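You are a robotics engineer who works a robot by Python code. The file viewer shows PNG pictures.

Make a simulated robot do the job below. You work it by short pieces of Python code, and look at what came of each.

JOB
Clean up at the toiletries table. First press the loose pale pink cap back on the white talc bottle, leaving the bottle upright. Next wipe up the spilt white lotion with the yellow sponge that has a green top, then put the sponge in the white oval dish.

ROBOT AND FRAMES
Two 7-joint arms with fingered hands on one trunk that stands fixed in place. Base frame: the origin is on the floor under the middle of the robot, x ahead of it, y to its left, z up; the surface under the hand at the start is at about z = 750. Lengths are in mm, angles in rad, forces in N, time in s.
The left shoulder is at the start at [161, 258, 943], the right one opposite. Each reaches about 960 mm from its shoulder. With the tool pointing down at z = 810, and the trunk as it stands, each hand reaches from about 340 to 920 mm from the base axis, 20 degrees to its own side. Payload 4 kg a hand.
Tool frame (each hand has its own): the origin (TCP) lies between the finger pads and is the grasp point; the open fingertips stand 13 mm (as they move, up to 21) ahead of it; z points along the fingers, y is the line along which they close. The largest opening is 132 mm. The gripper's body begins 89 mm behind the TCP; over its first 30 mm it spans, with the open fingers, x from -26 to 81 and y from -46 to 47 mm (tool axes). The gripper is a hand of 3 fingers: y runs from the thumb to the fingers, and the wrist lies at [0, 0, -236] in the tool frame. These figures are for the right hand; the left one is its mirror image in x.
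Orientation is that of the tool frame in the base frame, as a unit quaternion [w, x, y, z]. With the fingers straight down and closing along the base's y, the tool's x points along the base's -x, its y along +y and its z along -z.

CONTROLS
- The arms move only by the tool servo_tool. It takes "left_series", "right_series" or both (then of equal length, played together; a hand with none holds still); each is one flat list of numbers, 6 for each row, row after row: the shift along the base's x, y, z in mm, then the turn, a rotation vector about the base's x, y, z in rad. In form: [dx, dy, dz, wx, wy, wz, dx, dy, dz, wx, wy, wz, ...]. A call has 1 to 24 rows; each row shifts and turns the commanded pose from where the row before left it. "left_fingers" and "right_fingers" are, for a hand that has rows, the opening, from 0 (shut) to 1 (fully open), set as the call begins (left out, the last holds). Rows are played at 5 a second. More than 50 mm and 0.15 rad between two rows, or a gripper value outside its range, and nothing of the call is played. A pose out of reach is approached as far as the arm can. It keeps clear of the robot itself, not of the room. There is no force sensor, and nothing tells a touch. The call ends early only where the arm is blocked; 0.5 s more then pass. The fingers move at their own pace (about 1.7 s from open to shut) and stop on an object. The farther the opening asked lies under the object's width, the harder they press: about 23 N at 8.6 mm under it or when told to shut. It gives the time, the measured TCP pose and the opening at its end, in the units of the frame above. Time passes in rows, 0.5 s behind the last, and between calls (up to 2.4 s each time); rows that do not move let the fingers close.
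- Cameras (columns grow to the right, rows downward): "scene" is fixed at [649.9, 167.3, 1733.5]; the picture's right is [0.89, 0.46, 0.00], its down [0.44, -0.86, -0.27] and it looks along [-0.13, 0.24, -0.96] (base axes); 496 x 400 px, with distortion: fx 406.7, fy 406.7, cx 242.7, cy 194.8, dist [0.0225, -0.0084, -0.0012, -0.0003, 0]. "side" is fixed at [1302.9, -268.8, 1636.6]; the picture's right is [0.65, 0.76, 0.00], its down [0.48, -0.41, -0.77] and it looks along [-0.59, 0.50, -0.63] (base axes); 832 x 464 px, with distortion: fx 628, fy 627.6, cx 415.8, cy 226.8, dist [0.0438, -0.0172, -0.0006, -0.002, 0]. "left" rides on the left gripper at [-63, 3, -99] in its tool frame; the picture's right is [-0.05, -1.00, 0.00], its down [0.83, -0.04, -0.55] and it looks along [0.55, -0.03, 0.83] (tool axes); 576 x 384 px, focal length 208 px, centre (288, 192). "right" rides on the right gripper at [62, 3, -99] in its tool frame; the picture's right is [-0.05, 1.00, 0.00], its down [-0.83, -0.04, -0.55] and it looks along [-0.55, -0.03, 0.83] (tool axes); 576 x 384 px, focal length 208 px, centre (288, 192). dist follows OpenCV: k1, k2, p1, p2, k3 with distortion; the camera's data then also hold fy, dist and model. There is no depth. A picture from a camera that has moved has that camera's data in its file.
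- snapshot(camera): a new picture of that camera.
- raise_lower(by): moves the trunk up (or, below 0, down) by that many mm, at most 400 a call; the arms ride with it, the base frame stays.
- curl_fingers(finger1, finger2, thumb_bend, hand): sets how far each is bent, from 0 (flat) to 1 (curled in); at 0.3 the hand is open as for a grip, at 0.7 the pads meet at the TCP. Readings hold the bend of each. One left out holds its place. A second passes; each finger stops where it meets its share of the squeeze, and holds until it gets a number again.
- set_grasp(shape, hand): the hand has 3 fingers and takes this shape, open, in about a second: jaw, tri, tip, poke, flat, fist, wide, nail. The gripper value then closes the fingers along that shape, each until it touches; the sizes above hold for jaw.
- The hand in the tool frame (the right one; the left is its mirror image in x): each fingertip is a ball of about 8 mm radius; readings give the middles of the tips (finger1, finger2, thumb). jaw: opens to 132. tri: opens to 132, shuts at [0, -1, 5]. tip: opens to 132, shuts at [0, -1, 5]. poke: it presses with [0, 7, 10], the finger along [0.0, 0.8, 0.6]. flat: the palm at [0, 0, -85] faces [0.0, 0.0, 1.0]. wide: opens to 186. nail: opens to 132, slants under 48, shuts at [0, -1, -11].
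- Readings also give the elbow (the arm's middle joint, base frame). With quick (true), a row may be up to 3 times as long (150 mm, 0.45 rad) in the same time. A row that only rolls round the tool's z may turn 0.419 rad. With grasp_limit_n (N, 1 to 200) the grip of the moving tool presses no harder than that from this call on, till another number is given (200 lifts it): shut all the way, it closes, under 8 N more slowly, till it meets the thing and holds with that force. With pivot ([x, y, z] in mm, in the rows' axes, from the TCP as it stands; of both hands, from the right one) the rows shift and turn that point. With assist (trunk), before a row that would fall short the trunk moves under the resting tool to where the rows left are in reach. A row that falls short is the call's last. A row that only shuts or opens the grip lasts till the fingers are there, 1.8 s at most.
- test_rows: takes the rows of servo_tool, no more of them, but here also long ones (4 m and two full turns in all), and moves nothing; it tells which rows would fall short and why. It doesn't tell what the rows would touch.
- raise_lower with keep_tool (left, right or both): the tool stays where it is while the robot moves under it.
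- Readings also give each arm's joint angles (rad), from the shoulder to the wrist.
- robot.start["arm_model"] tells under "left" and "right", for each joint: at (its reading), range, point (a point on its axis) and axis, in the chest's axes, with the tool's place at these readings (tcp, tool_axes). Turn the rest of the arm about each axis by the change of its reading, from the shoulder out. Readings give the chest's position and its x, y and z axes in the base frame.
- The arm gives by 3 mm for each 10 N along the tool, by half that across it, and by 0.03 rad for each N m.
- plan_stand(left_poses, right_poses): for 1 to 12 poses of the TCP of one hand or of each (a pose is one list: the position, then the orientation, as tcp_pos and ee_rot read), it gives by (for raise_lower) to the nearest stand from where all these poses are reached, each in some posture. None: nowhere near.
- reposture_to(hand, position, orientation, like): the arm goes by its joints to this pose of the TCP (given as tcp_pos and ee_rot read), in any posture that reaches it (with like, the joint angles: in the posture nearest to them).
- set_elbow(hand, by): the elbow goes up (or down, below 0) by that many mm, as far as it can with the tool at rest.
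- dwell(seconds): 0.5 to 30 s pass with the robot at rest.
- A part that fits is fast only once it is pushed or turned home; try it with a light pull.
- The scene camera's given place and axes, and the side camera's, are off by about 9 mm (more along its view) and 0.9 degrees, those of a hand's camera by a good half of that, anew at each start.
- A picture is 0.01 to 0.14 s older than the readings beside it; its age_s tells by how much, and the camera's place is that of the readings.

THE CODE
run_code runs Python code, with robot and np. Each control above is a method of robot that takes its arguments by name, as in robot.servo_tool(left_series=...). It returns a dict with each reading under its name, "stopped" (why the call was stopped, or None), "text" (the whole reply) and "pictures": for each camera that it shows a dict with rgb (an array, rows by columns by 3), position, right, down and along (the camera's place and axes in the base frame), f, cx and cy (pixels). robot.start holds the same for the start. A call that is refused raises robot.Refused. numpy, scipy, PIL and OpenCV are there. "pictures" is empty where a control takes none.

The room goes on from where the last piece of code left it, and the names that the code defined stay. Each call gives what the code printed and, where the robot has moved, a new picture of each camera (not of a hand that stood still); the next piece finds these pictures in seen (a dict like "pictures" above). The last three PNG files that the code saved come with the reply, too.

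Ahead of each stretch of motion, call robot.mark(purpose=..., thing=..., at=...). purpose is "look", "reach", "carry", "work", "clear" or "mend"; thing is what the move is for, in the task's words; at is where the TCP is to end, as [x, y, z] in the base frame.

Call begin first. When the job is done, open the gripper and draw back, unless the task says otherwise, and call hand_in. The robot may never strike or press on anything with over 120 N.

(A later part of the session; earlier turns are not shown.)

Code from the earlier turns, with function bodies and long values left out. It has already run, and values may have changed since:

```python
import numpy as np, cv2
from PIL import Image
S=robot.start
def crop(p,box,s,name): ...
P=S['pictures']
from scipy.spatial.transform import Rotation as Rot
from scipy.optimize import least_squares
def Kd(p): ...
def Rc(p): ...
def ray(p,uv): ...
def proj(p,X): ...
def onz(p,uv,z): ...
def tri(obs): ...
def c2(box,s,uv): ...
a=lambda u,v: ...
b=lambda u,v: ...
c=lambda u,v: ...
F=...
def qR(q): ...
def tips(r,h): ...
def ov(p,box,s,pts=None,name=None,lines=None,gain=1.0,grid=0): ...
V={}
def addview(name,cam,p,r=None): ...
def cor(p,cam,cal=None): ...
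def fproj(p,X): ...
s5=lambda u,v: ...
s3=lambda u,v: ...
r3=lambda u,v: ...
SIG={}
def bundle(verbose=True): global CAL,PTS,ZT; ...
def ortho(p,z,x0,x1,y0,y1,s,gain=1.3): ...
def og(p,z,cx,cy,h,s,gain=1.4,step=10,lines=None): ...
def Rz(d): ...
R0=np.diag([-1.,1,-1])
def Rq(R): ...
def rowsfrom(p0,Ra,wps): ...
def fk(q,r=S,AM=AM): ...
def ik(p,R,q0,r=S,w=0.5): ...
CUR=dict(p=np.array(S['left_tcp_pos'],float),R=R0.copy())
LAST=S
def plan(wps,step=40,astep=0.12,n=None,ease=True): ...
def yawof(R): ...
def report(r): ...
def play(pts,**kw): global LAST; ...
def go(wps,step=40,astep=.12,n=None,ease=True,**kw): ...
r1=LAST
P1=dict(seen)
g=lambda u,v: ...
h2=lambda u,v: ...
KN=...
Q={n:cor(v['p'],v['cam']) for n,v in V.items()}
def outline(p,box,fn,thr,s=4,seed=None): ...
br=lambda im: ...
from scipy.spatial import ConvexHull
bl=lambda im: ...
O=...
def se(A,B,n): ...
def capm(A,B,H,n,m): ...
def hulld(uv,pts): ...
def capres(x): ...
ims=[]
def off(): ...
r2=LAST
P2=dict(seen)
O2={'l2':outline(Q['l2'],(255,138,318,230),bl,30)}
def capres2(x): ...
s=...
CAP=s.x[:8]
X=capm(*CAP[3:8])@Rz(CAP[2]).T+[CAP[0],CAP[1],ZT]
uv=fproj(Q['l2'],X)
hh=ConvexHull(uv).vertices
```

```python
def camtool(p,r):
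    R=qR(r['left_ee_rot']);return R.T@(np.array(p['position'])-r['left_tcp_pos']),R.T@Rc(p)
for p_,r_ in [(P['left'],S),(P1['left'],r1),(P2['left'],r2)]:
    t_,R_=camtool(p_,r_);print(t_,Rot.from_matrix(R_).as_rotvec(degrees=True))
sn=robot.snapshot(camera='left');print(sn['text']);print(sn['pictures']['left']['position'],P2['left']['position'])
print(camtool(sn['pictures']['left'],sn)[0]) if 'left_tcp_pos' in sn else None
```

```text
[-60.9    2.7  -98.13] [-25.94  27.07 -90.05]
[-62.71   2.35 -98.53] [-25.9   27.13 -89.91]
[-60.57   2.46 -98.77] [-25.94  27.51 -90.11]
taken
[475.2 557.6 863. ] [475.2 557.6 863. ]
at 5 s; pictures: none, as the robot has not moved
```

```python
TM=np.array([-62.7,2.5,-98.6]);RM=Rot.from_rotvec([-25.92,27.2,-90.0],degrees=True).as_matrix()
def toolof(p):
    R=Rc(p)@RM.T;return np.array(p['position'])-R@TM,R
r=play([(CUR['p'],CUR['R'])],left_fingers=0.0,grasp_limit_n=20)
```

```text
stopped None tcp [429.4, 600.1, 764.9] cmd [432.  602.9 763.7] yaw -46.41 zax [-0.002, -0.004, -1.0] w 34.8
q [1.304, 2.129, -0.998, 1.848, -1.234, 1.381, -2.581] elbow [58.6, 562.1, 1064.2] tips [[-11.9, 25.5, 4.9], [11.9, 26.1, 4.9], [0.0, -26.5, 4.2]] chest [131.2, 2.5, 959.9]
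at 6 s; pictures: scene, left, side
```

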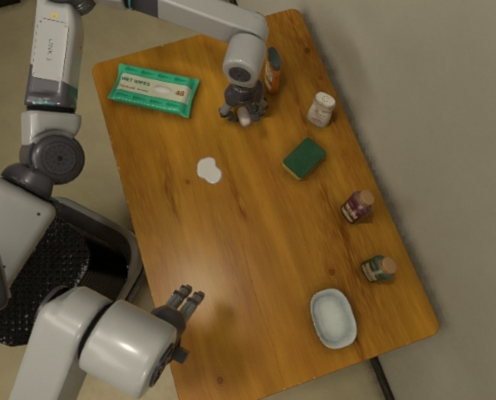

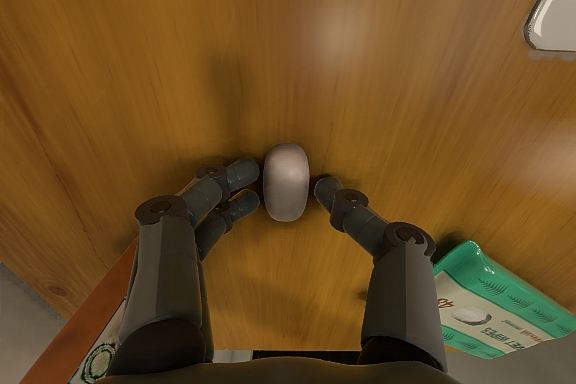

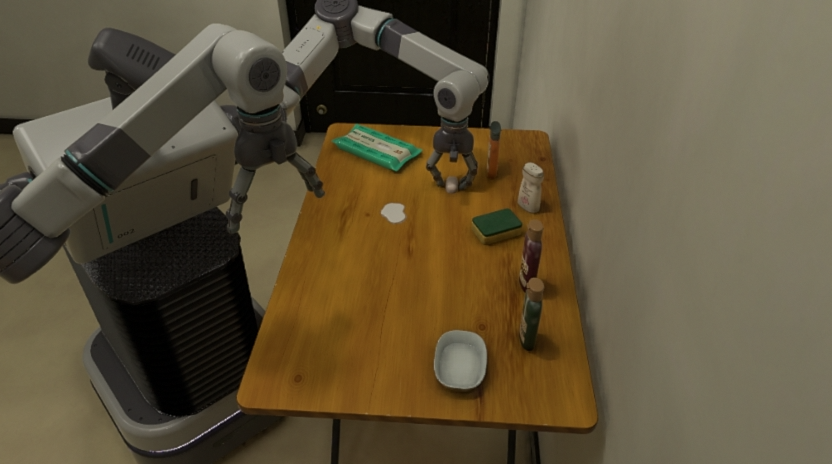

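```python
r3_=LAST;P3=dict(seen);q3=cor(P3['left'],'left')
print(toolof(P3['left'])[0],toolof(P2['left'])[0],toolof(P1['left'])[0],toolof(P['left'])[0])
ov(q3,(190,120,390,250),6,None,'a.png',gain=2);print(r3_['text'])
```

```text
[428.71 600.97 764.77] [430.05 601.14 764.38] [428.73 599.32 830.68] [ 420.53  550.78 1064.75]
clock: 5.9
left_tcp_pos: [429.4, 600.1, 764.9]
left_ee_rot: [0.0, 0.394, 0.919, -0.002]
left_gripper_width: 34.8
left_shape: jaw
left_bend: [0.59, 0.59, 0.6]
left_fingertips: [[-11.9, 25.5, 4.9], [11.9, 26.1, 4.9], [0.0, -26.5, 4.2]]
left_joint angles: [1.304, 2.129, -0.998, 1.848, -1.234, 1.381, -2.581]
left_elbow: [58.6, 562.1, 1064.2]
right_tcp_pos: [559.2, 79.8, 1033.4]
right_ee_rot: [-0.001, 0.0, 1.0, -0.001]
right_gripper_width: 132.1
right_shape: jaw
right_bend: [0.3, 0.3, 0.3]
right_fingertips: [[11.8, 74.0, 4.4], [-11.9, 73.2, 4.5], [-1.0, -74.9, 3.6]]
right_joint angles: [2.498, 0.075, -1.169, 1.464, 2.009, -2.011, 0.009]
right_elbow: [461.4, -255.9, 1098.1]
left joints allow a turn about the tool's z of: [0.349, -5.934]
trunk travel left (down, up): [-25.0, 437.0]
chest position: [131.2, 2.5, 959.9]
chest axes: [[0.8837, -0.001, -0.468], [0.0, 1.0, -0.0021], [0.468, 0.0019, 0.8837]]
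at 6 s; pictures: a.png
```

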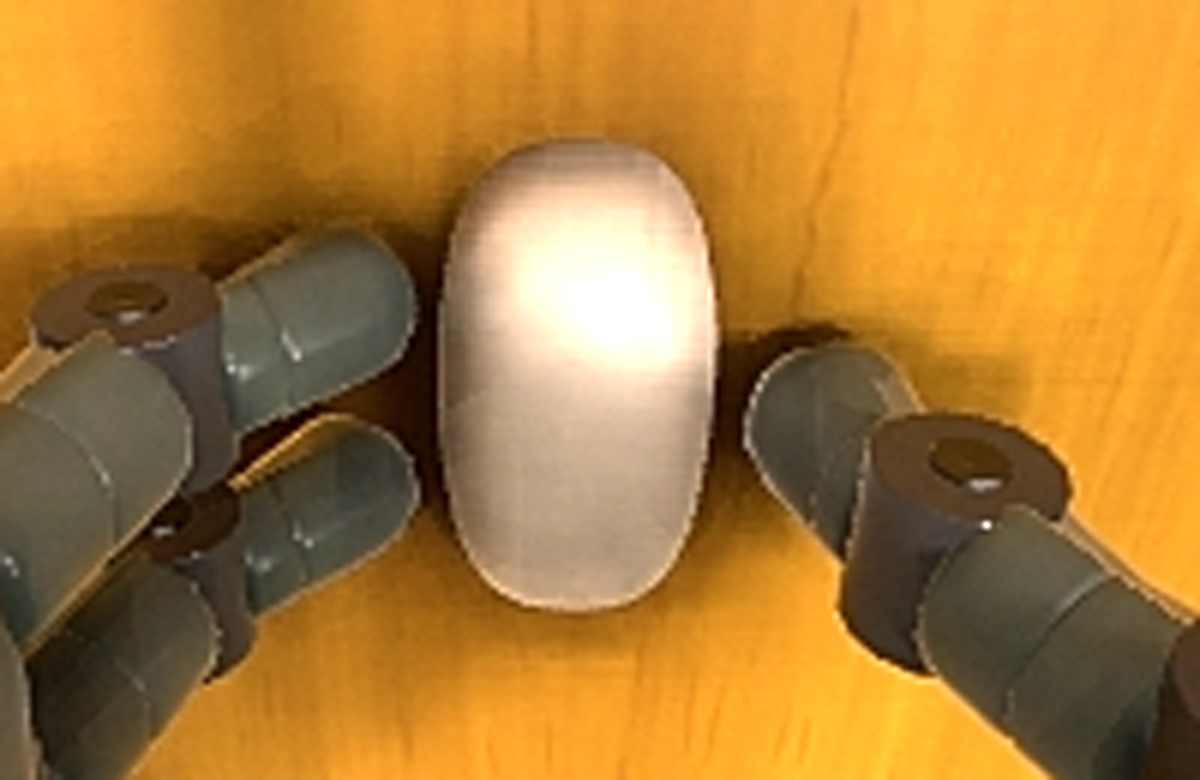

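```python
r=robot.dwell(seconds=0.5);LAST=r;report(r);print(r['clock'])
sn=robot.snapshot(camera='left')['pictures']['left']
ov(cor(sn,'left'),(190,120,390,250),6,None,'a.png',gain=2);print(toolof(sn)[0])
```

```text
stopped None tcp [429.4, 600.1, 765.2] cmd [432.  602.9 763.7] yaw -46.41 zax [-0.004, -0.005, -1.0] w 25.5
q [1.302, 2.128, -0.997, 1.847, -1.232, 1.384, -2.583] elbow [57.8, 559.4, 1062.9] tips [[-10.7, 22.3, 6.5], [12.0, 19.9, 5.4], [0.1, -23.2, 5.2]] chest [131.1, 1.3, 960.0]
6.4
[428.79 601.02 765.07]
at 6 s; pictures: scene, left, side, a.png
```

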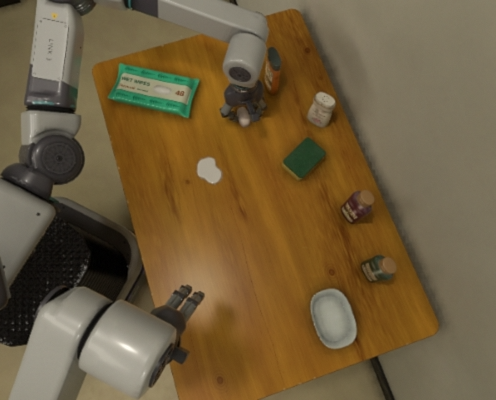

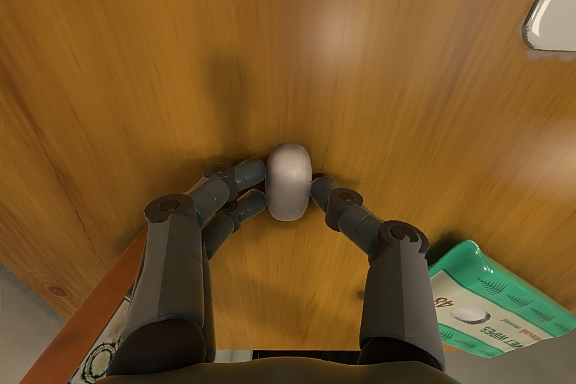

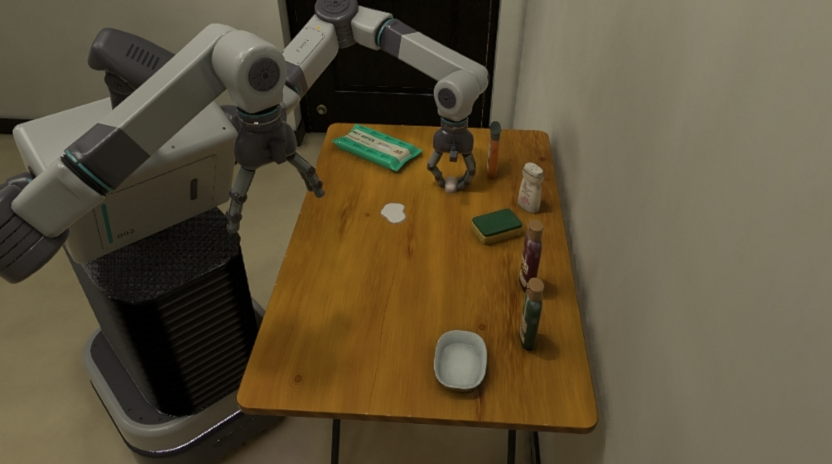

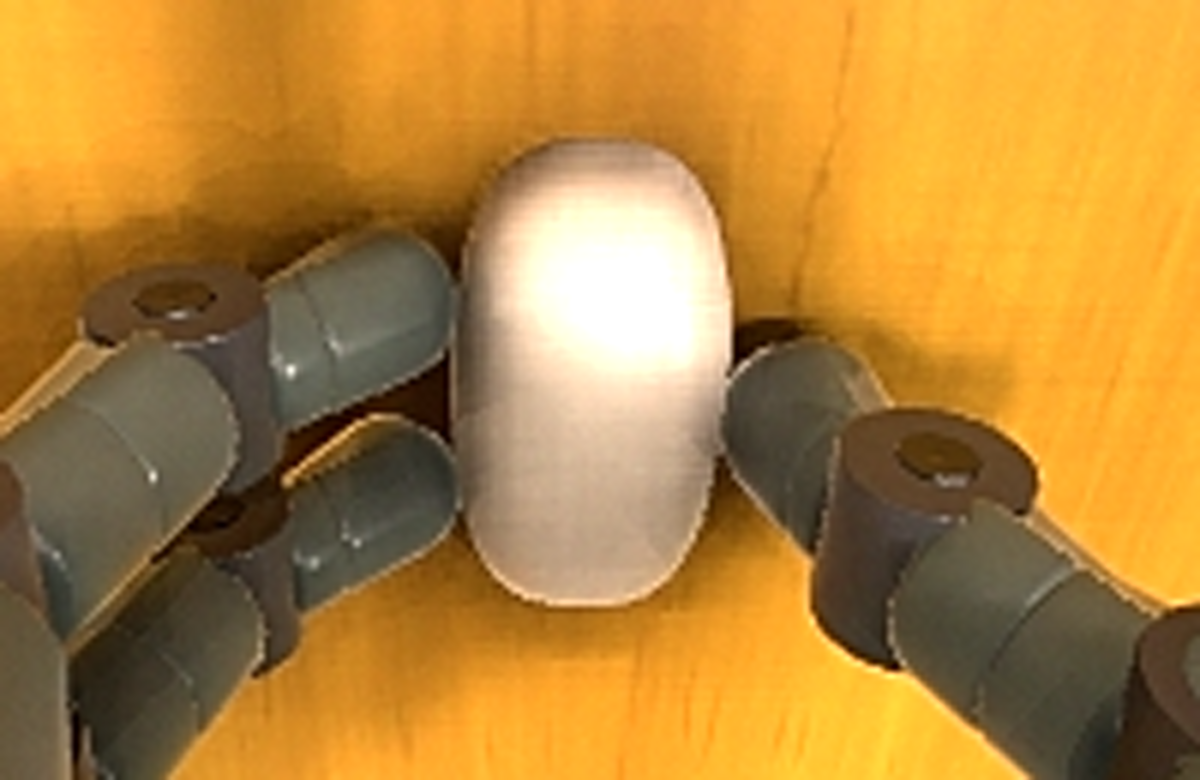

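```python
G0=sn;rG=LAST
robot.mark(purpose='carry',thing='pale pink cap',at=[605,681,866])
r=go([([432,602,800],Rz(-46.5)@R0),([455,607,865],Rz(-37)@R0),([515,642,895],Rz(-18)@R0),([572,680,897],Rz(-5)@R0)],step=32)
```

```text
stopped None tcp [570.5, 679.8, 896.6] cmd [572. 680. 897.] yaw -5.27 zax [-0.004, 0.0, -1.0] w 25.7
q [0.351, 2.019, 0.035, 1.098, -1.126, 1.676, -2.072] elbow [212.8, 565.8, 1085.2] tips [[-12.1, 21.2, 5.1], [12.0, 19.9, 5.4], [-0.3, -21.0, 4.6]] chest [131.8, 2.0, 960.5]
at 9 s; pictures: scene, left, side
```

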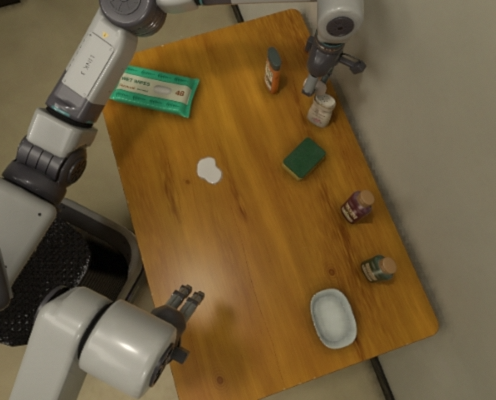

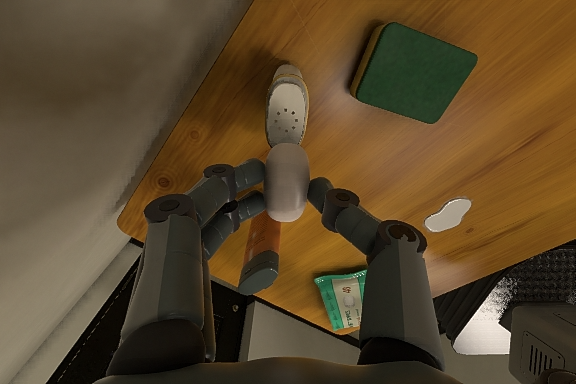

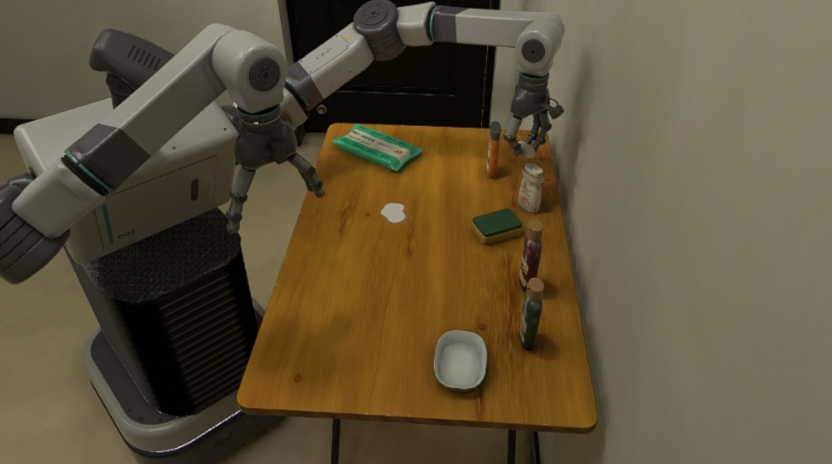

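```python
r4=LAST;P4=dict(seen);addview('l4','left',P4['left'],r4);Q['l4']=cor(P4['left'],'left')
print(toolof(P4['left'])[0],yawof(toolof(P4['left'])[1]))
ov(Q['l4'],(228,55,348,230),7,None,'a.png',gain=1.7)
ov(Q['l4'],(130,0,500,260),3,np.array([PTS[k] for k in ['knot','knot2','knot5','talctop','spill','sp1','sp2','sp3','sp4']]),'b.png',gain=1.5)
ov(cor(P4['side'],'side'),(495,120,570,220),10,None,'c.png',gain=1.7);
```

```text
[569.7  680.28 897.2 ] -5.169862508110568
at 9 s; pictures: a.png, b.png, c.png
```

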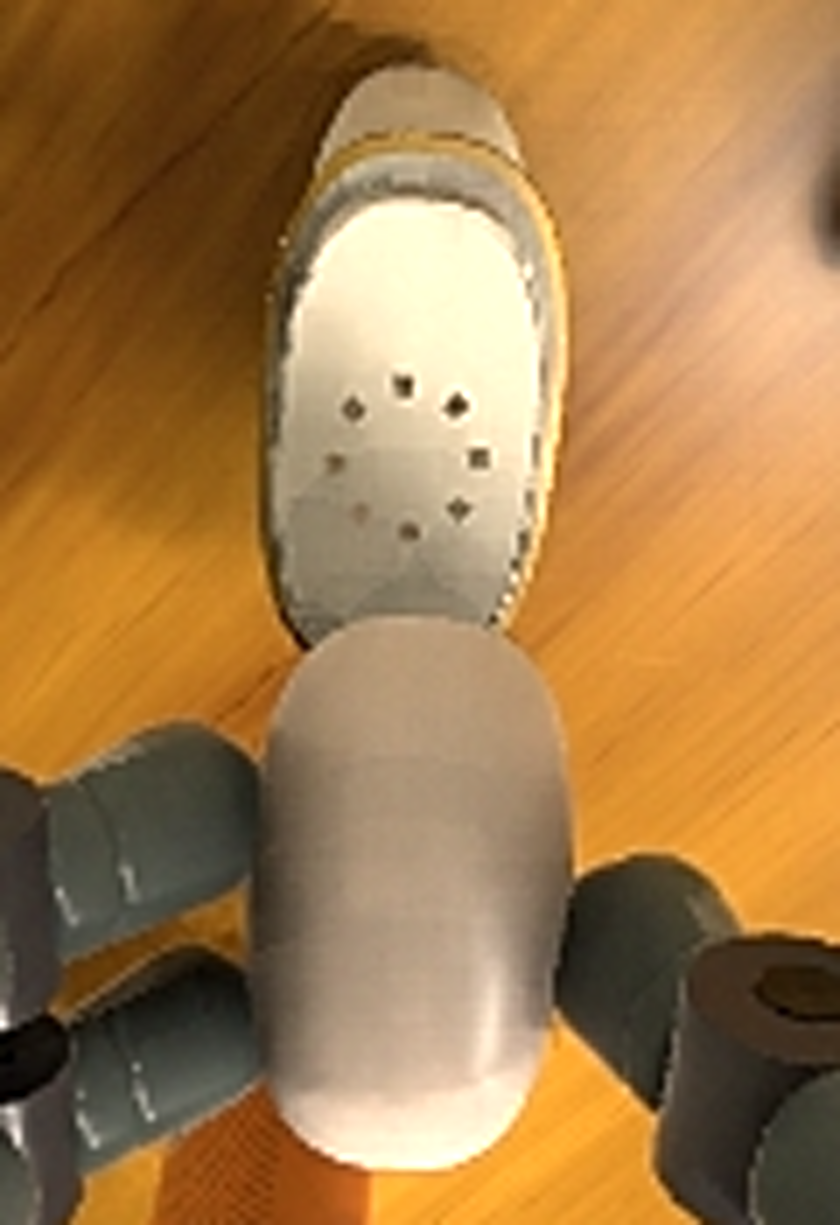

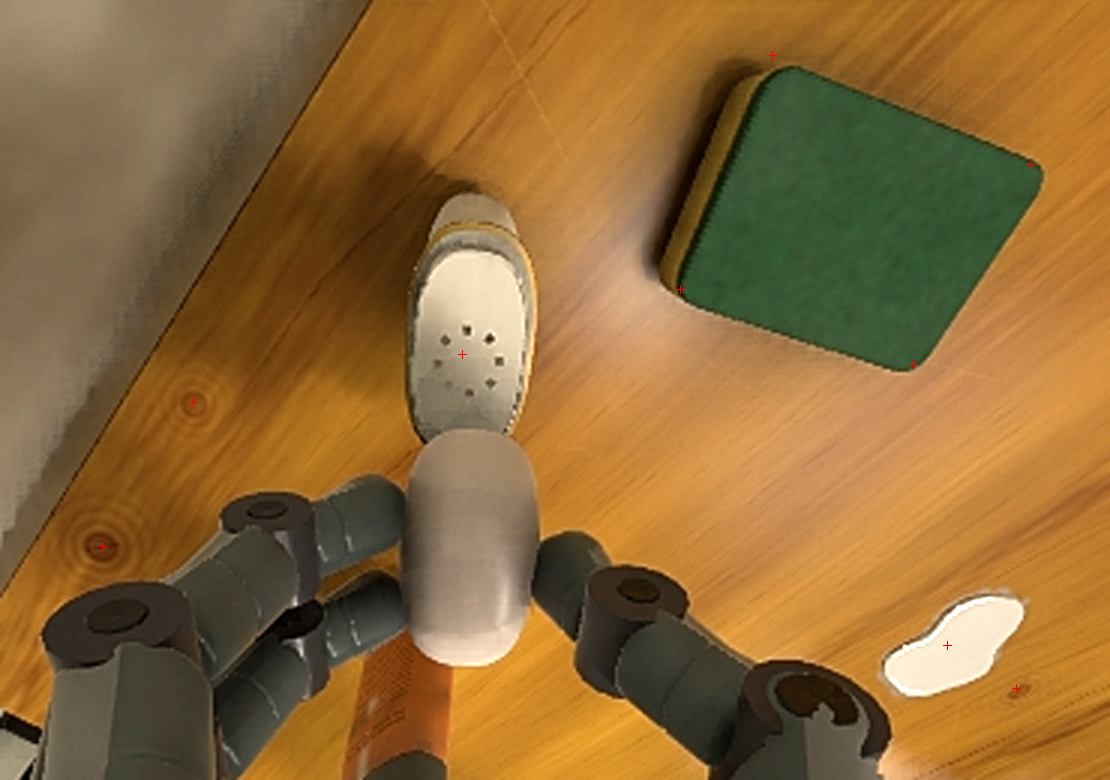

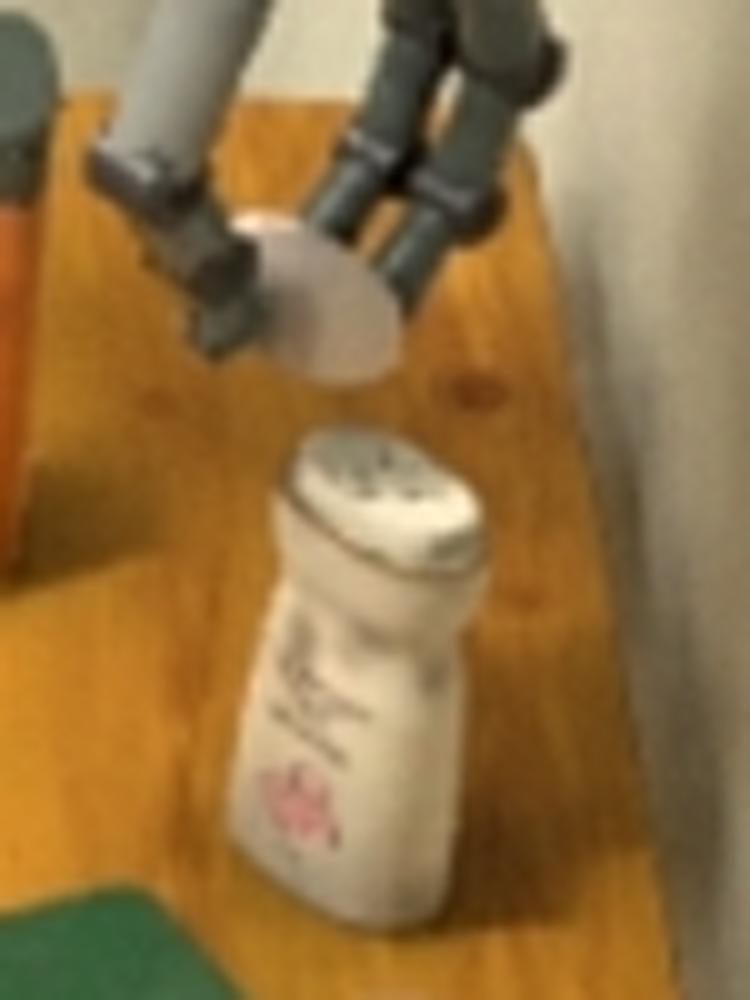

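```python
k7=lambda u,v:c2((228,55),7,(u,v)); k3=lambda u,v:c2((130,0),3,(u,v))
holes=[k7(*u) for u in [(404,386),(456,404),(479,457),(458,509),(409,531),(360,513),(335,462),(353,409)]]
hc=proj(Q['l4'],np.mean([onz(Q['l4'],u,858) for u in holes],0))[0]
F['talctop']=F['talctop'][:2]+[('l4',hc)]
F['knot5'].append(('l4',k3(193,404)));F['knot2'].append(('l4',k3(101,548)));F['knot'].append(('l4',k3(1020,691)))
def tips2(p,r): 
    t,R=toolof(p);return t+np.array(r['left_fingertips'])@R.T
TL2=tips2(P['left'],S);T12=tips2(P1['left'],r1);T22=tips2(P2['left'],r2)
KN=[k for k in KN if k[0] not in('left','l1','l2')]+[('left',TL2[0],c2((90,130),3,(226,113)),4),('left',TL2[1],c2((90,130),3,(258,206)),4),('left',TL2[2],c2((90,130),3,(942,196)),4),
('l1',T12[0],g(288,403),1.2),('l1',T12[1],g(308,554),1.2),('l1',T12[2],g(883,507),1.2)]
F.pop('cap')
for k in ['sp1','sp2','sp3','sp4']:SIG[k]=2
bundle()
Q={n:cor(v['p'],v['cam']) for n,v in V.items()}
zt=PTS['talctop'][2]
H=np.array([onz(Q['l4'],u,zt) for u in holes]);print(H)
ang=np.degrees(np.arctan2(*(H-H.mean(0))[:,1::-1].T));print(ang,np.linalg.norm(H-H.mean(0),axis=1),np.mean((ang+22.5)%45-22.5))
cx,cy=H.mean(0)[:2]
def oval(cx,cy,z,yaw,A,B,n=2.55):
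    X=np.c_[se(A,B,n),np.zeros(72)]@Rz(yaw).T+[cx,cy,z];return np.vstack([X,X[:1]])
Ls=[oval(cx,cy,zt,-5,22.5,11.5),oval(cx,cy,zt-9,-5,27,15)]
i1=ov(Q['l4'],(250,60,330,160),8,[[cx,cy,zt]],lines=Ls,gain=1.4)
i2=ov(Q['side'],(515,155,550,185),13,[[cx,cy,zt]],lines=Ls,gain=1.4);i3=ov(Q['scene'],(308,84,343,114),13,[[cx,cy,zt]],lines=Ls,gain=1.4)
im=np.zeros((800,640+455,3),np.uint8);im[:,:640]=i1;im[:390,640:]=i2;im[400:790,640:]=i3;Image.fromarray(im).save('a.png')
```

```text
scene [-1.18  1.04 15.48] [-0.2  -0.05  0.8 ]
side [ 0.45 -4.48 -7.64] [-0.24  0.28  0.54]
left [ -0.45  -2.53 -11.94] [0.1  0.16 0.18]
right [-0.58 -2.11 -6.41] [-0.03 -0.1  -0.19]
ZT 750.6156039803478
knot [382.22 380.96 750.82]
knot2 [496.46 858.54 750.54]
talctop [603.95 679.78 860.22]
orange [454.47 714.28 881.9 ]
spill [416.29 432.56 750.57]
wipes1 [277.16 639.82 763.33]
wipes2 [304.86 531.81 764.23]
sp1 [603.3  609.76 782.27]
sp2 [662.24 591.61 779.06]
sp3 [633.23 505.01 776.07]
sp4 [574.63 522.23 779.39]
purple [773.74 481.82 907.2 ]
knot3 [663.5   14.16 750.63]
knot4 [791.43 335.75 750.55]
knot5 [563.14 795.08 750.6 ]
green [867.21 374.91 893.07]
[('tip', 'side', array([-1.01,  0.52])), ('tip', 'right', array([-0.19, -2.57])), ('tip', 'right', array([1.16, 0.12])), ('tip', 'right', array([-0.8,  1.1])), ('tip', 'left', array([-1.5 , -1.45])), ('tip', 'left', array([ 0.52, -1.71])), ('tip', 'l1', array([-0.91, -0.81]))]
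[[610.59 679.67 860.22]
 [608.77 674.82 860.22]
 [603.77 672.73 860.22]
 [598.85 674.9  860.22]
 [596.88 679.82 860.22]
 [598.87 684.58 860.22]
 [603.88 686.68 860.22]
 [608.72 684.61 860.22]]
[  -0.46  -44.58  -90.16 -135.64  179.19  135.45   89.27   44.73] [6.8  6.99 6.99 6.91 6.91 6.91 6.95 6.94] -0.27299833421627095
at 9 s; pictures: a.png
```

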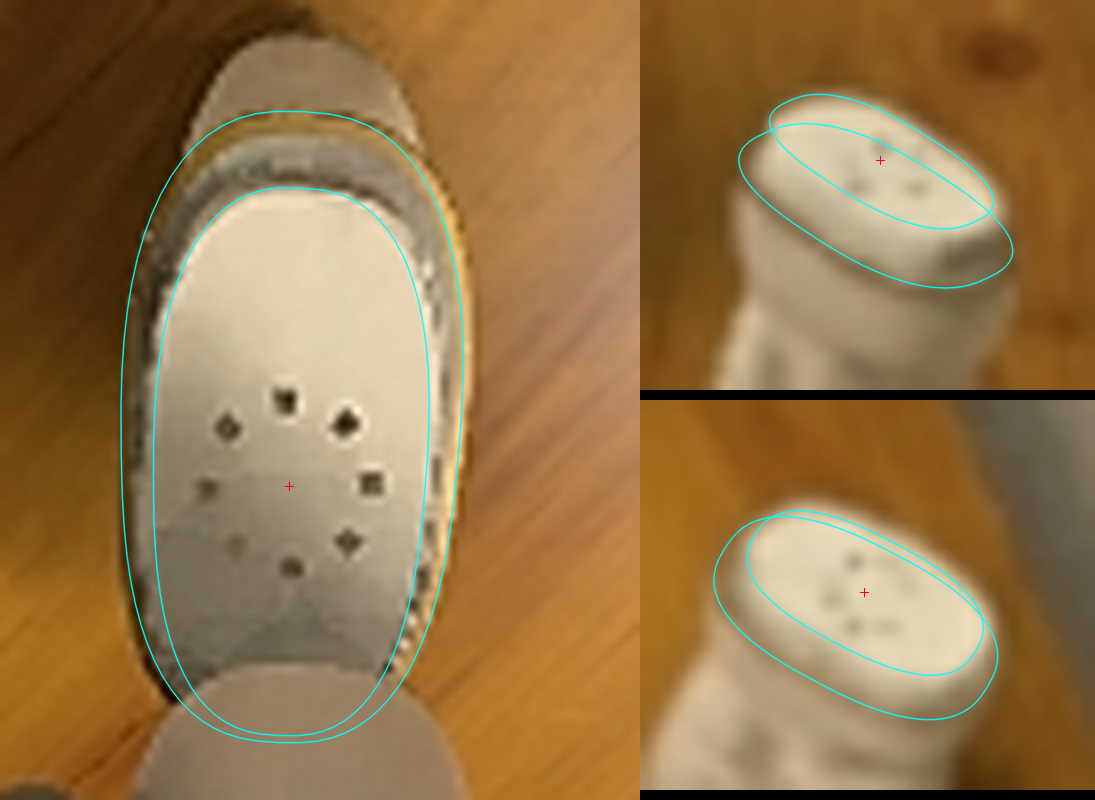

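```python
i1=og(Q['l4'],zt-9,cx,cy,32,12,gain=1.5,step=0);i2=og(Q['l4'],zt-.5,cx,cy,32,12,gain=1.5,step=0)
Image.fromarray(np.hstack([i1,i2])).save('a.png')
# symmetry fit on the top plane
def sym(p,z,lim,c0):
    im=cv2.GaussianBlur(np.asarray(p['rgb']).astype(np.float32),(0,0),.5)
    from scipy.ndimage import map_coordinates as mc
    out=[]
    for xx in lim:
        row=[]
        for sg in (1,-1):
            ys=np.arange(9,19,.1)*sg
            X=np.c_[np.full_like(ys,xx),ys,0*ys]@Rz(-5).T+[c0[0],c0[1],z]
            uv=fproj(p,X);v=np.stack([mc(im[...,k],uv[:,::-1].T,order=3) for k in range(3)],1)
            row.append(v)
        out.append(row)
    return np.array(out)
xs=np.arange(-20,22,.25)
A_=sym(Q['l4'],zt-9,xs,(cx,cy))
strip=np.concatenate([A_[:,0,::-1],A_[:,1]],1)
im=cv2.resize(np.clip(strip*1.5,0,255).astype(np.uint8),None,fx=5,fy=5,interpolation=cv2.INTER_LINEAR)
for yy in (14,15,16):
    for u in (int((19-yy)*50),int(500+(yy-9)*50)): im[::6,u]=(0,255,255)
im[400,:]=(255,0,0)
Image.fromarray(im).save('b.png')
```

```text
at 9 s; pictures: a.png, b.png
```

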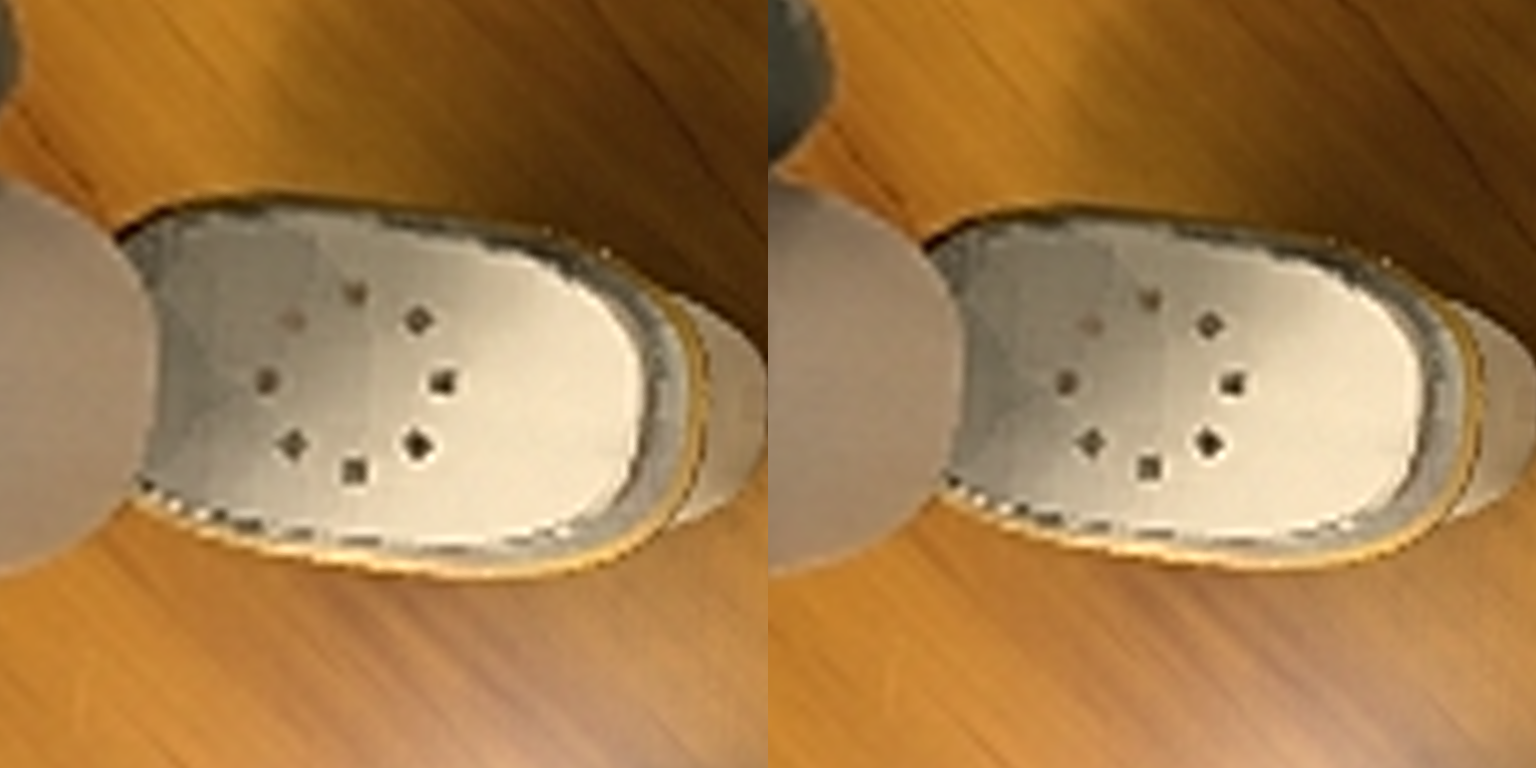

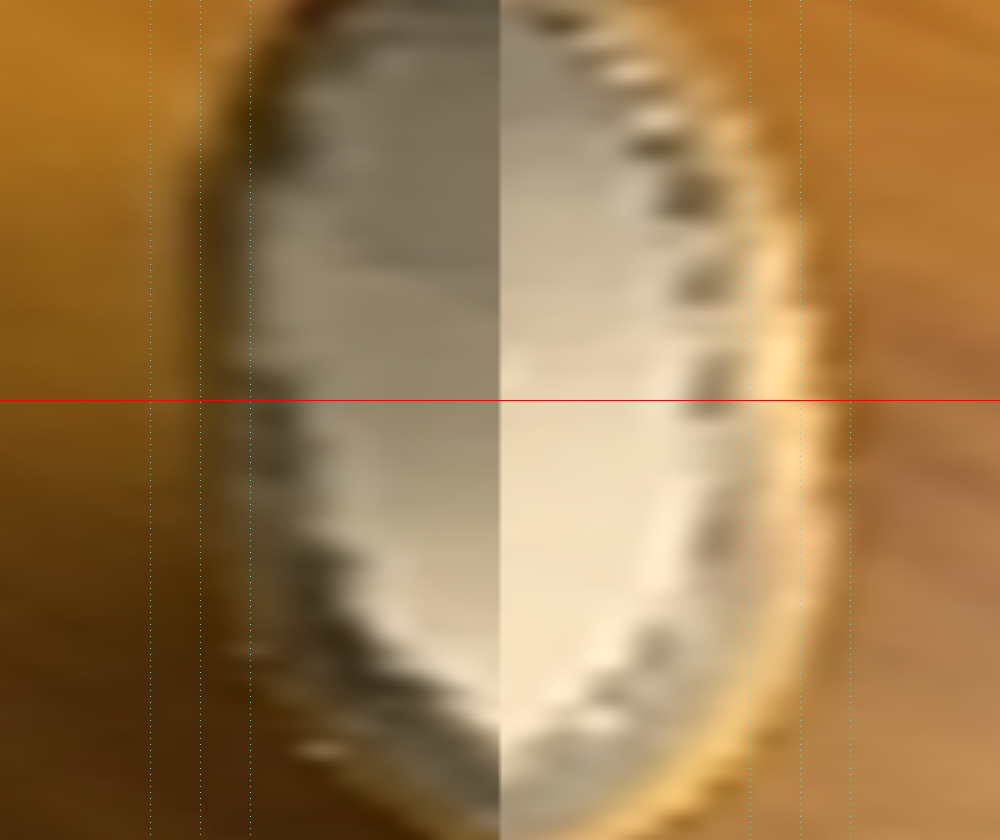

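```python
from scipy.ndimage import map_coordinates as mc
def edgepts(p,X,rng=3,n=80):
    uv=fproj(p,X);hh=ConvexHull(uv).vertices;C=uv[np.r_[hh,hh[0]]]
    s_=np.r_[0,np.cumsum(np.linalg.norm(np.diff(C,axis=0),axis=1))];t=np.linspace(0,s_[-1],n,endpoint=False)
    C=np.stack([np.interp(t,s_,C[:,k]) for k in (0,1)],1)
    T_=np.roll(C,-1,0)-np.roll(C,1,0);N=np.stack([T_[:,1],-T_[:,0]],1);N/=np.linalg.norm(N,axis=1)[:,None]
    im=np.sqrt(cv2.GaussianBlur(np.asarray(p['rgb']).astype(np.float32),(0,0),.6)+10)
    d=np.arange(-rng,rng+.01,.1);out=[]
    for c_,n_ in zip(C,N):
        L=c_+d[:,None]*n_
        v=np.stack([mc(im[...,k],L[:,::-1].T,order=1) for k in range(3)],1)
        gg=np.linalg.norm(v[10:]-v[:-10],axis=1);out.append(L[5+np.argmax(gg)])
    return np.array(out)
qG=cor(G0,'left');Q['l2']=cor(P2['left'],'left')
X=capm(*CAP[3:8])@Rz(CAP[2]).T+[CAP[0],CAP[1],ZT]
# shape from the free-standing views with edge-based outlines
E={n:edgepts(Q[n],X,3) for n in ['l2','l1','left','side','scene']}
def capres3(x):
    X=capm(*x[3:8])@Rz(x[2]).T+[x[0],x[1],ZT];r=[]
    for i,(n,o) in enumerate(E.items()):
        of=np.zeros(2) if i==0 else x[8+2*(i-1):10+2*(i-1)]
        r+=list(hulld(fproj(Q[n],X)+of,o)*(1 if i<2 else .6))
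    return np.array(r+list(x[8:16]*2))
s=least_squares(capres3,np.r_[CAP,np.zeros(8)],bounds=([400,570,-90,15,10,8,2,1.5]+[-4]*8,[460,630,0,35,25,35,5,10]+[4]*8),loss='soft_l1',f_scale=.3);print(s.x,np.std(s.fun));CAP=s.x[:8]
CM=capm(*CAP[3:8])
def fitcap(p,c0,Rc0,free,it=2,rng=3):
    x=np.zeros(6)
    def XX(x): return CM@(Rot.from_rotvec(x[3:],degrees=True).as_matrix()@Rc0).T+c0+x[:3]
    for _ in range(it):
        e=edgepts(p,XX(x),rng)
        def f(y):
            z=np.zeros(6);z[free]=y;return hulld(fproj(p,XX(z)),e)
        s=least_squares(f,x[free],loss='soft_l1',f_scale=.3,diff_step=None);x=np.zeros(6);x[free]=s.x
    return c0+x[:3],Rot.from_rotvec(x[3:],degrees=True).as_matrix()@Rc0,x,np.median(np.abs(s.fun))
cG,RG,x,e=fitcap(qG,np.array([CAP[0],CAP[1],ZT]),Rz(CAP[2]),[0,1,5]);print(x,e)
tG,RtG=toolof(G0);capT=RtG.T@(cG-tG);capR=RtG.T@RG;print('cap in tool',capT,Rot.from_matrix(R0@capR).as_rotvec(degrees=True))
t4,Rt4=toolof(P4['left'])
for free in ([0,1,2,5],[0,1,2,3,4,5],[0,1,5]):
    c4,R4,x,e=fitcap(Q['l4'],t4+Rt4@capT,Rt4@capR,free);print(x,e,c4,Rot.from_matrix(R4).as_rotvec(degrees=True))
X=CM@R4.T+c4
def sil(p,X):
    hh=ConvexHull(fproj(p,X)).vertices;return X[np.r_[hh,hh[0]]]
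sd=cor(P4['side'],'side')
i1=ov(Q['l4'],(248,135,328,230),8,lines=[sil(Q['l4'],X),X[:72]],gain=1.5)
i2=ov(sd,(510,132,550,179),16,lines=[sil(sd,X),X[:72]],gain=1.5)
Image.fromarray(np.hstack([i1[:752],i2])).save('a.png')
```

```text
[430.2  602.06 -45.74  26.19  15.04  20.62   2.67   3.23   0.74  -0.79   0.09   0.08  -0.32  -0.3   -0.25  -0.09] 0.4544475429809374
[-1.5  -1.43  0.    0.    0.   -0.83] 0.2694548542328996
cap in tool [-0.21 -0.25 14.45] [ 0.31  0.05 -0.33]
[ 0.95  1.15  1.73  0.    0.   -0.22] 0.3692235153747774 [570.78 681.12 884.48] [ 0.14  0.22 -5.72]
[-0.55  1.14 -0.2   0.22  8.61 -0.18] 0.3015798706722279 [569.28 681.11 882.55] [-0.05  8.83 -5.68]
[0.23 1.1  0.   0.   0.   0.01] 0.6156096359150851 [570.06 681.07 882.75] [ 0.14  0.22 -5.49]
at 9 s; pictures: a.png
```

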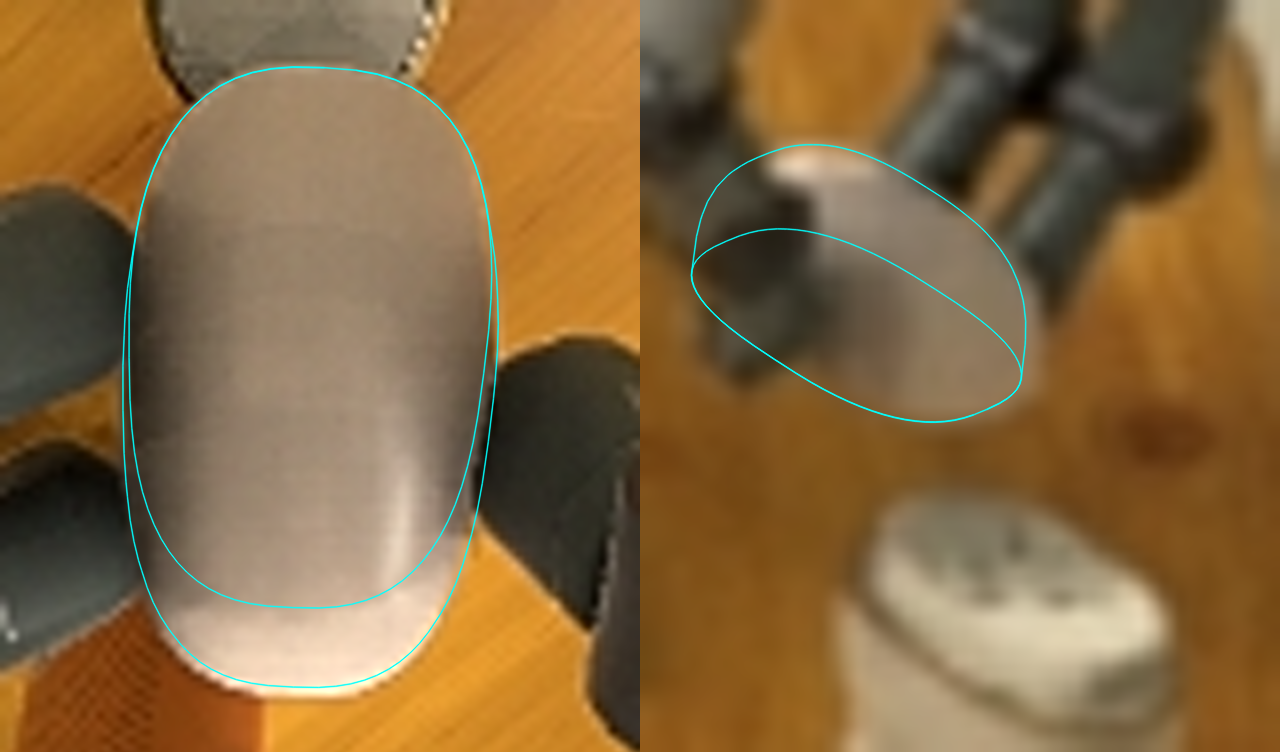

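```python
BC=np.array([cx,cy,zt]);BY=-7.1
capT=Rt4.T@(c4-t4);capR=Rt4.T@R4
d=np.array([BC[0]-c4[0],BC[1]-c4[1],zt+4.5-c4[2]]);print(d)
Rn=Rz(BY+5.5)@CUR['R']
r=go([(CUR['p']+d*[.7,.7,.3],Rn),(CUR['p']+d,Rn)],step=14)
```

```text
[ 33.73  -1.34 -18.03]
stopped None tcp [604.1, 677.5, 878.5] cmd [605.73 678.66 878.97] yaw -6.42 zax [-0.002, -0.004, -1.0] w 25.7
q [0.161, 2.065, 0.113, 1.021, -1.047, 1.613, -2.11] elbow [244.1, 554.8, 1087.6] tips [[-12.1, 21.2, 5.1], [12.0, 19.9, 5.4], [-0.3, -21.0, 4.6]] chest [132.1, 1.9, 960.5]
at 11 s; pictures: scene, left, side
```

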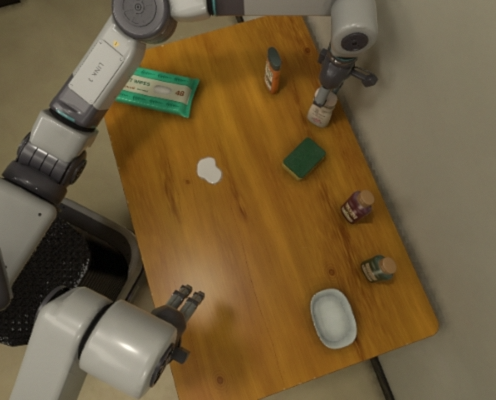

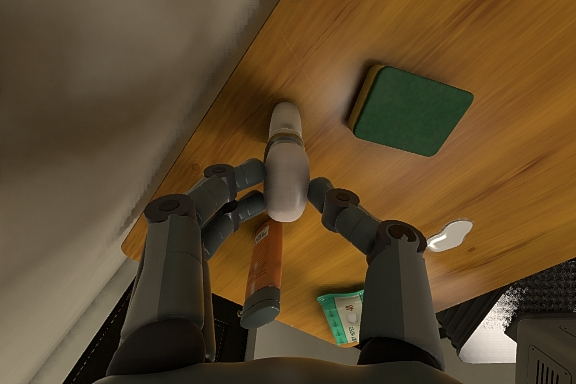

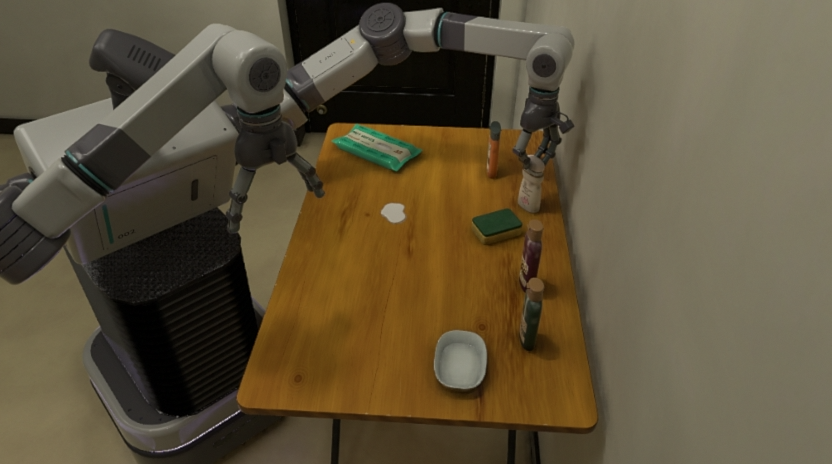

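```python
r5=LAST;P5=dict(seen);q5=cor(P5['left'],'left');t5,Rt5=toolof(P5['left']);print(t5,yawof(Rt5),Rt5[:,2].round(4).tolist())
c5=t5+Rt5@capT;R5=Rt5@capR;print(c5,Rot.from_matrix(R5).as_rotvec(degrees=True))
band=lambda z=zt-9:oval(cx,cy,z,BY,26.3,15.1,2.6)
X=CM@R5.T+c5;sd=cor(P5['side'],'side')
def show(Pn,name,X=None):
    q=cor(Pn['left'],'left');sd=cor(Pn['side'],'side')
    i0=ov(q,(252,95,322,230),6,gain=2)
    i1=ov(q,(252,95,322,230),6,lines=[band()]+([X[:72]] if X is not None else []),gain=2)
    i2=ov(sd,(510,140,555,221),10,gain=1.9)
    Image.fromarray(np.hstack([i0,i1,i2])).save(name)
show(P5,'a.png',X)
i1=ov(q5,(256,120,316,165),14,gain=2.2);i2=ov(q5,(256,120,316,165),14,lines=[band(),X[:72]],gain=2.2)
Image.fromarray(np.vstack([i1,i2])).save('b.png')
```

```text
[603.31 677.82 879.61] -6.396952519639879 [-0.002, -0.0049, -1.0]
[603.71 678.57 865.15] [ 0.03  0.13 -6.72]
at 11 s; pictures: a.png, b.png
```

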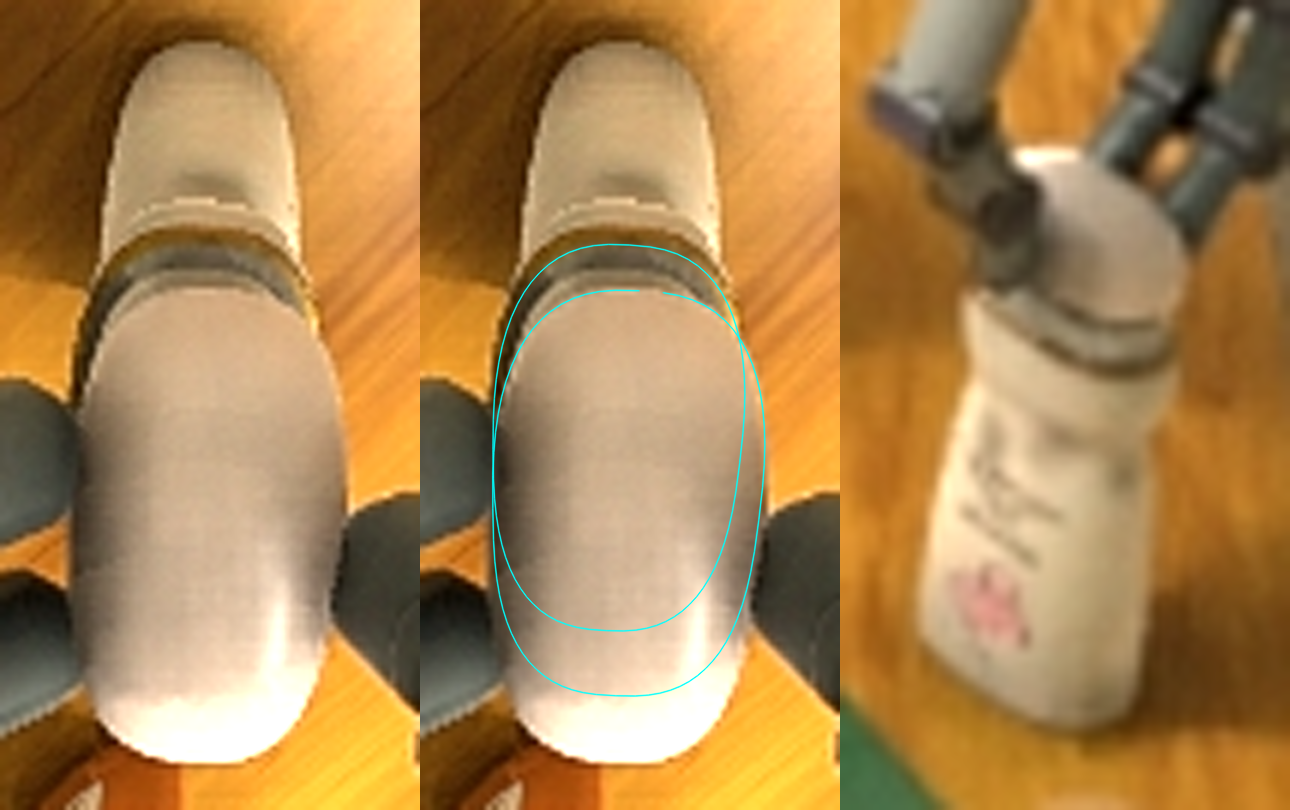

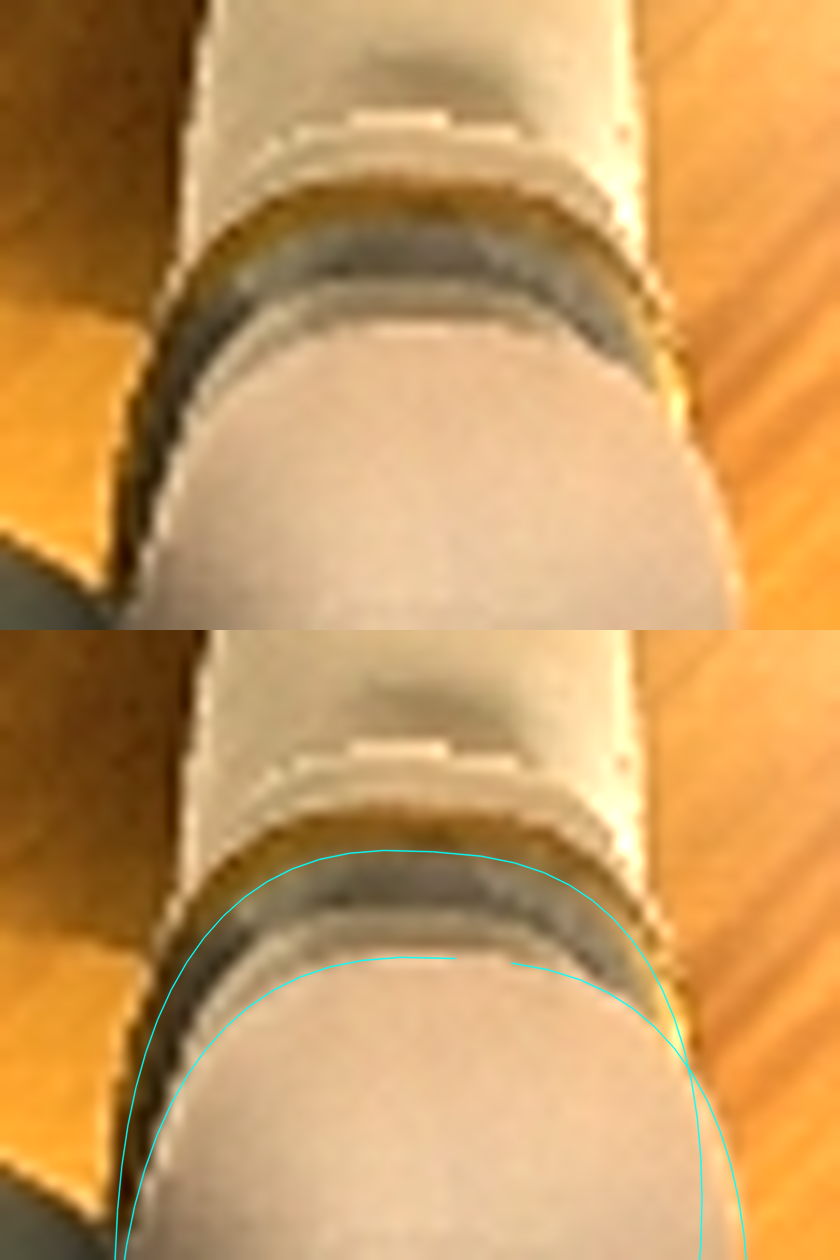

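```python
k14=lambda u,v:c2((256,120),14,(u,v))
for nm,u4,u5 in [('band outer',k7(418,131),k14(410,172)),('band inner',k7(418,153),k14(410,222)),('top edge',k7(418,198),k14(410,280)),('base',k7(418,63),c2((252,95),6,(205,41)))]:
    X_,e=tri([(Q['l4'],u4),(q5,u5)]);print(nm,X_,np.array(e),Rz(BY).T@(X_-BC))
# lateral symmetry of the band in this view
for z in (849,851):
  for uL,uR in [((205,245),(620,238)),((150,340),(678,335))]:
    A_=onz(q5,k14(*uL),z);B_=onz(q5,k14(*uR),z);print(z,Rz(BY).T@(A_-BC),Rz(BY).T@(B_-BC))
c5f,R5f,x,e=fitcap(q5,c5,R5,[0,1,2,5],rng=2);print(x,e,Rz(BY).T@(c5f-BC),Rot.from_matrix(R5f).as_rotvec(degrees=True))
```

```text
band outer [630.36 677.5  845.06] [0.03 0.03] [ 26.64   1.07 -15.16]
band inner [628.74 677.59 847.68] [0.04 0.04] [ 25.02   0.96 -12.54]
top edge [624.6  677.82 844.17] [0.11 0.11] [ 20.89   0.68 -16.05]
base [632.42 676.95 747.53] [0.12 0.12] [  28.75    0.78 -112.7 ]
849 [ 23.74  10.85 -11.22] [ 25.28  -9.16 -11.22]
849 [ 18.8   13.48 -11.22] [ 20.6  -12.47 -11.22]
851 [24.43 10.73 -9.22] [25.95 -8.98 -9.22]
851 [19.56 13.33 -9.22] [ 21.33 -12.25  -9.22]
[0.79 0.01 1.71 0.   0.   0.26] 0.4258802718753145 [ 0.85 -1.05  6.64] [ 0.03  0.13 -6.45]
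at 11 s; pictures: none, as the robot has not moved
```

```python
r=go([(CUR['p']+[0.3,1.6,-4.0],Rz(-0.5)@CUR['R'])],n=2)
```

```text
stopped None tcp [603.0, 678.7, 874.3] cmd [606.03 680.26 874.97] yaw -6.88 zax [-0.004, -0.004, -1.0] w 25.7
q [0.157, 2.059, 0.112, 1.023, -1.049, 1.607, -2.119] elbow [244.6, 555.6, 1084.6] tips [[-12.1, 21.2, 5.1], [12.0, 19.9, 5.4], [-0.3, -21.0, 4.6]] chest [132.1, 2.0, 960.4]
at 12 s; pictures: scene, left, side
```

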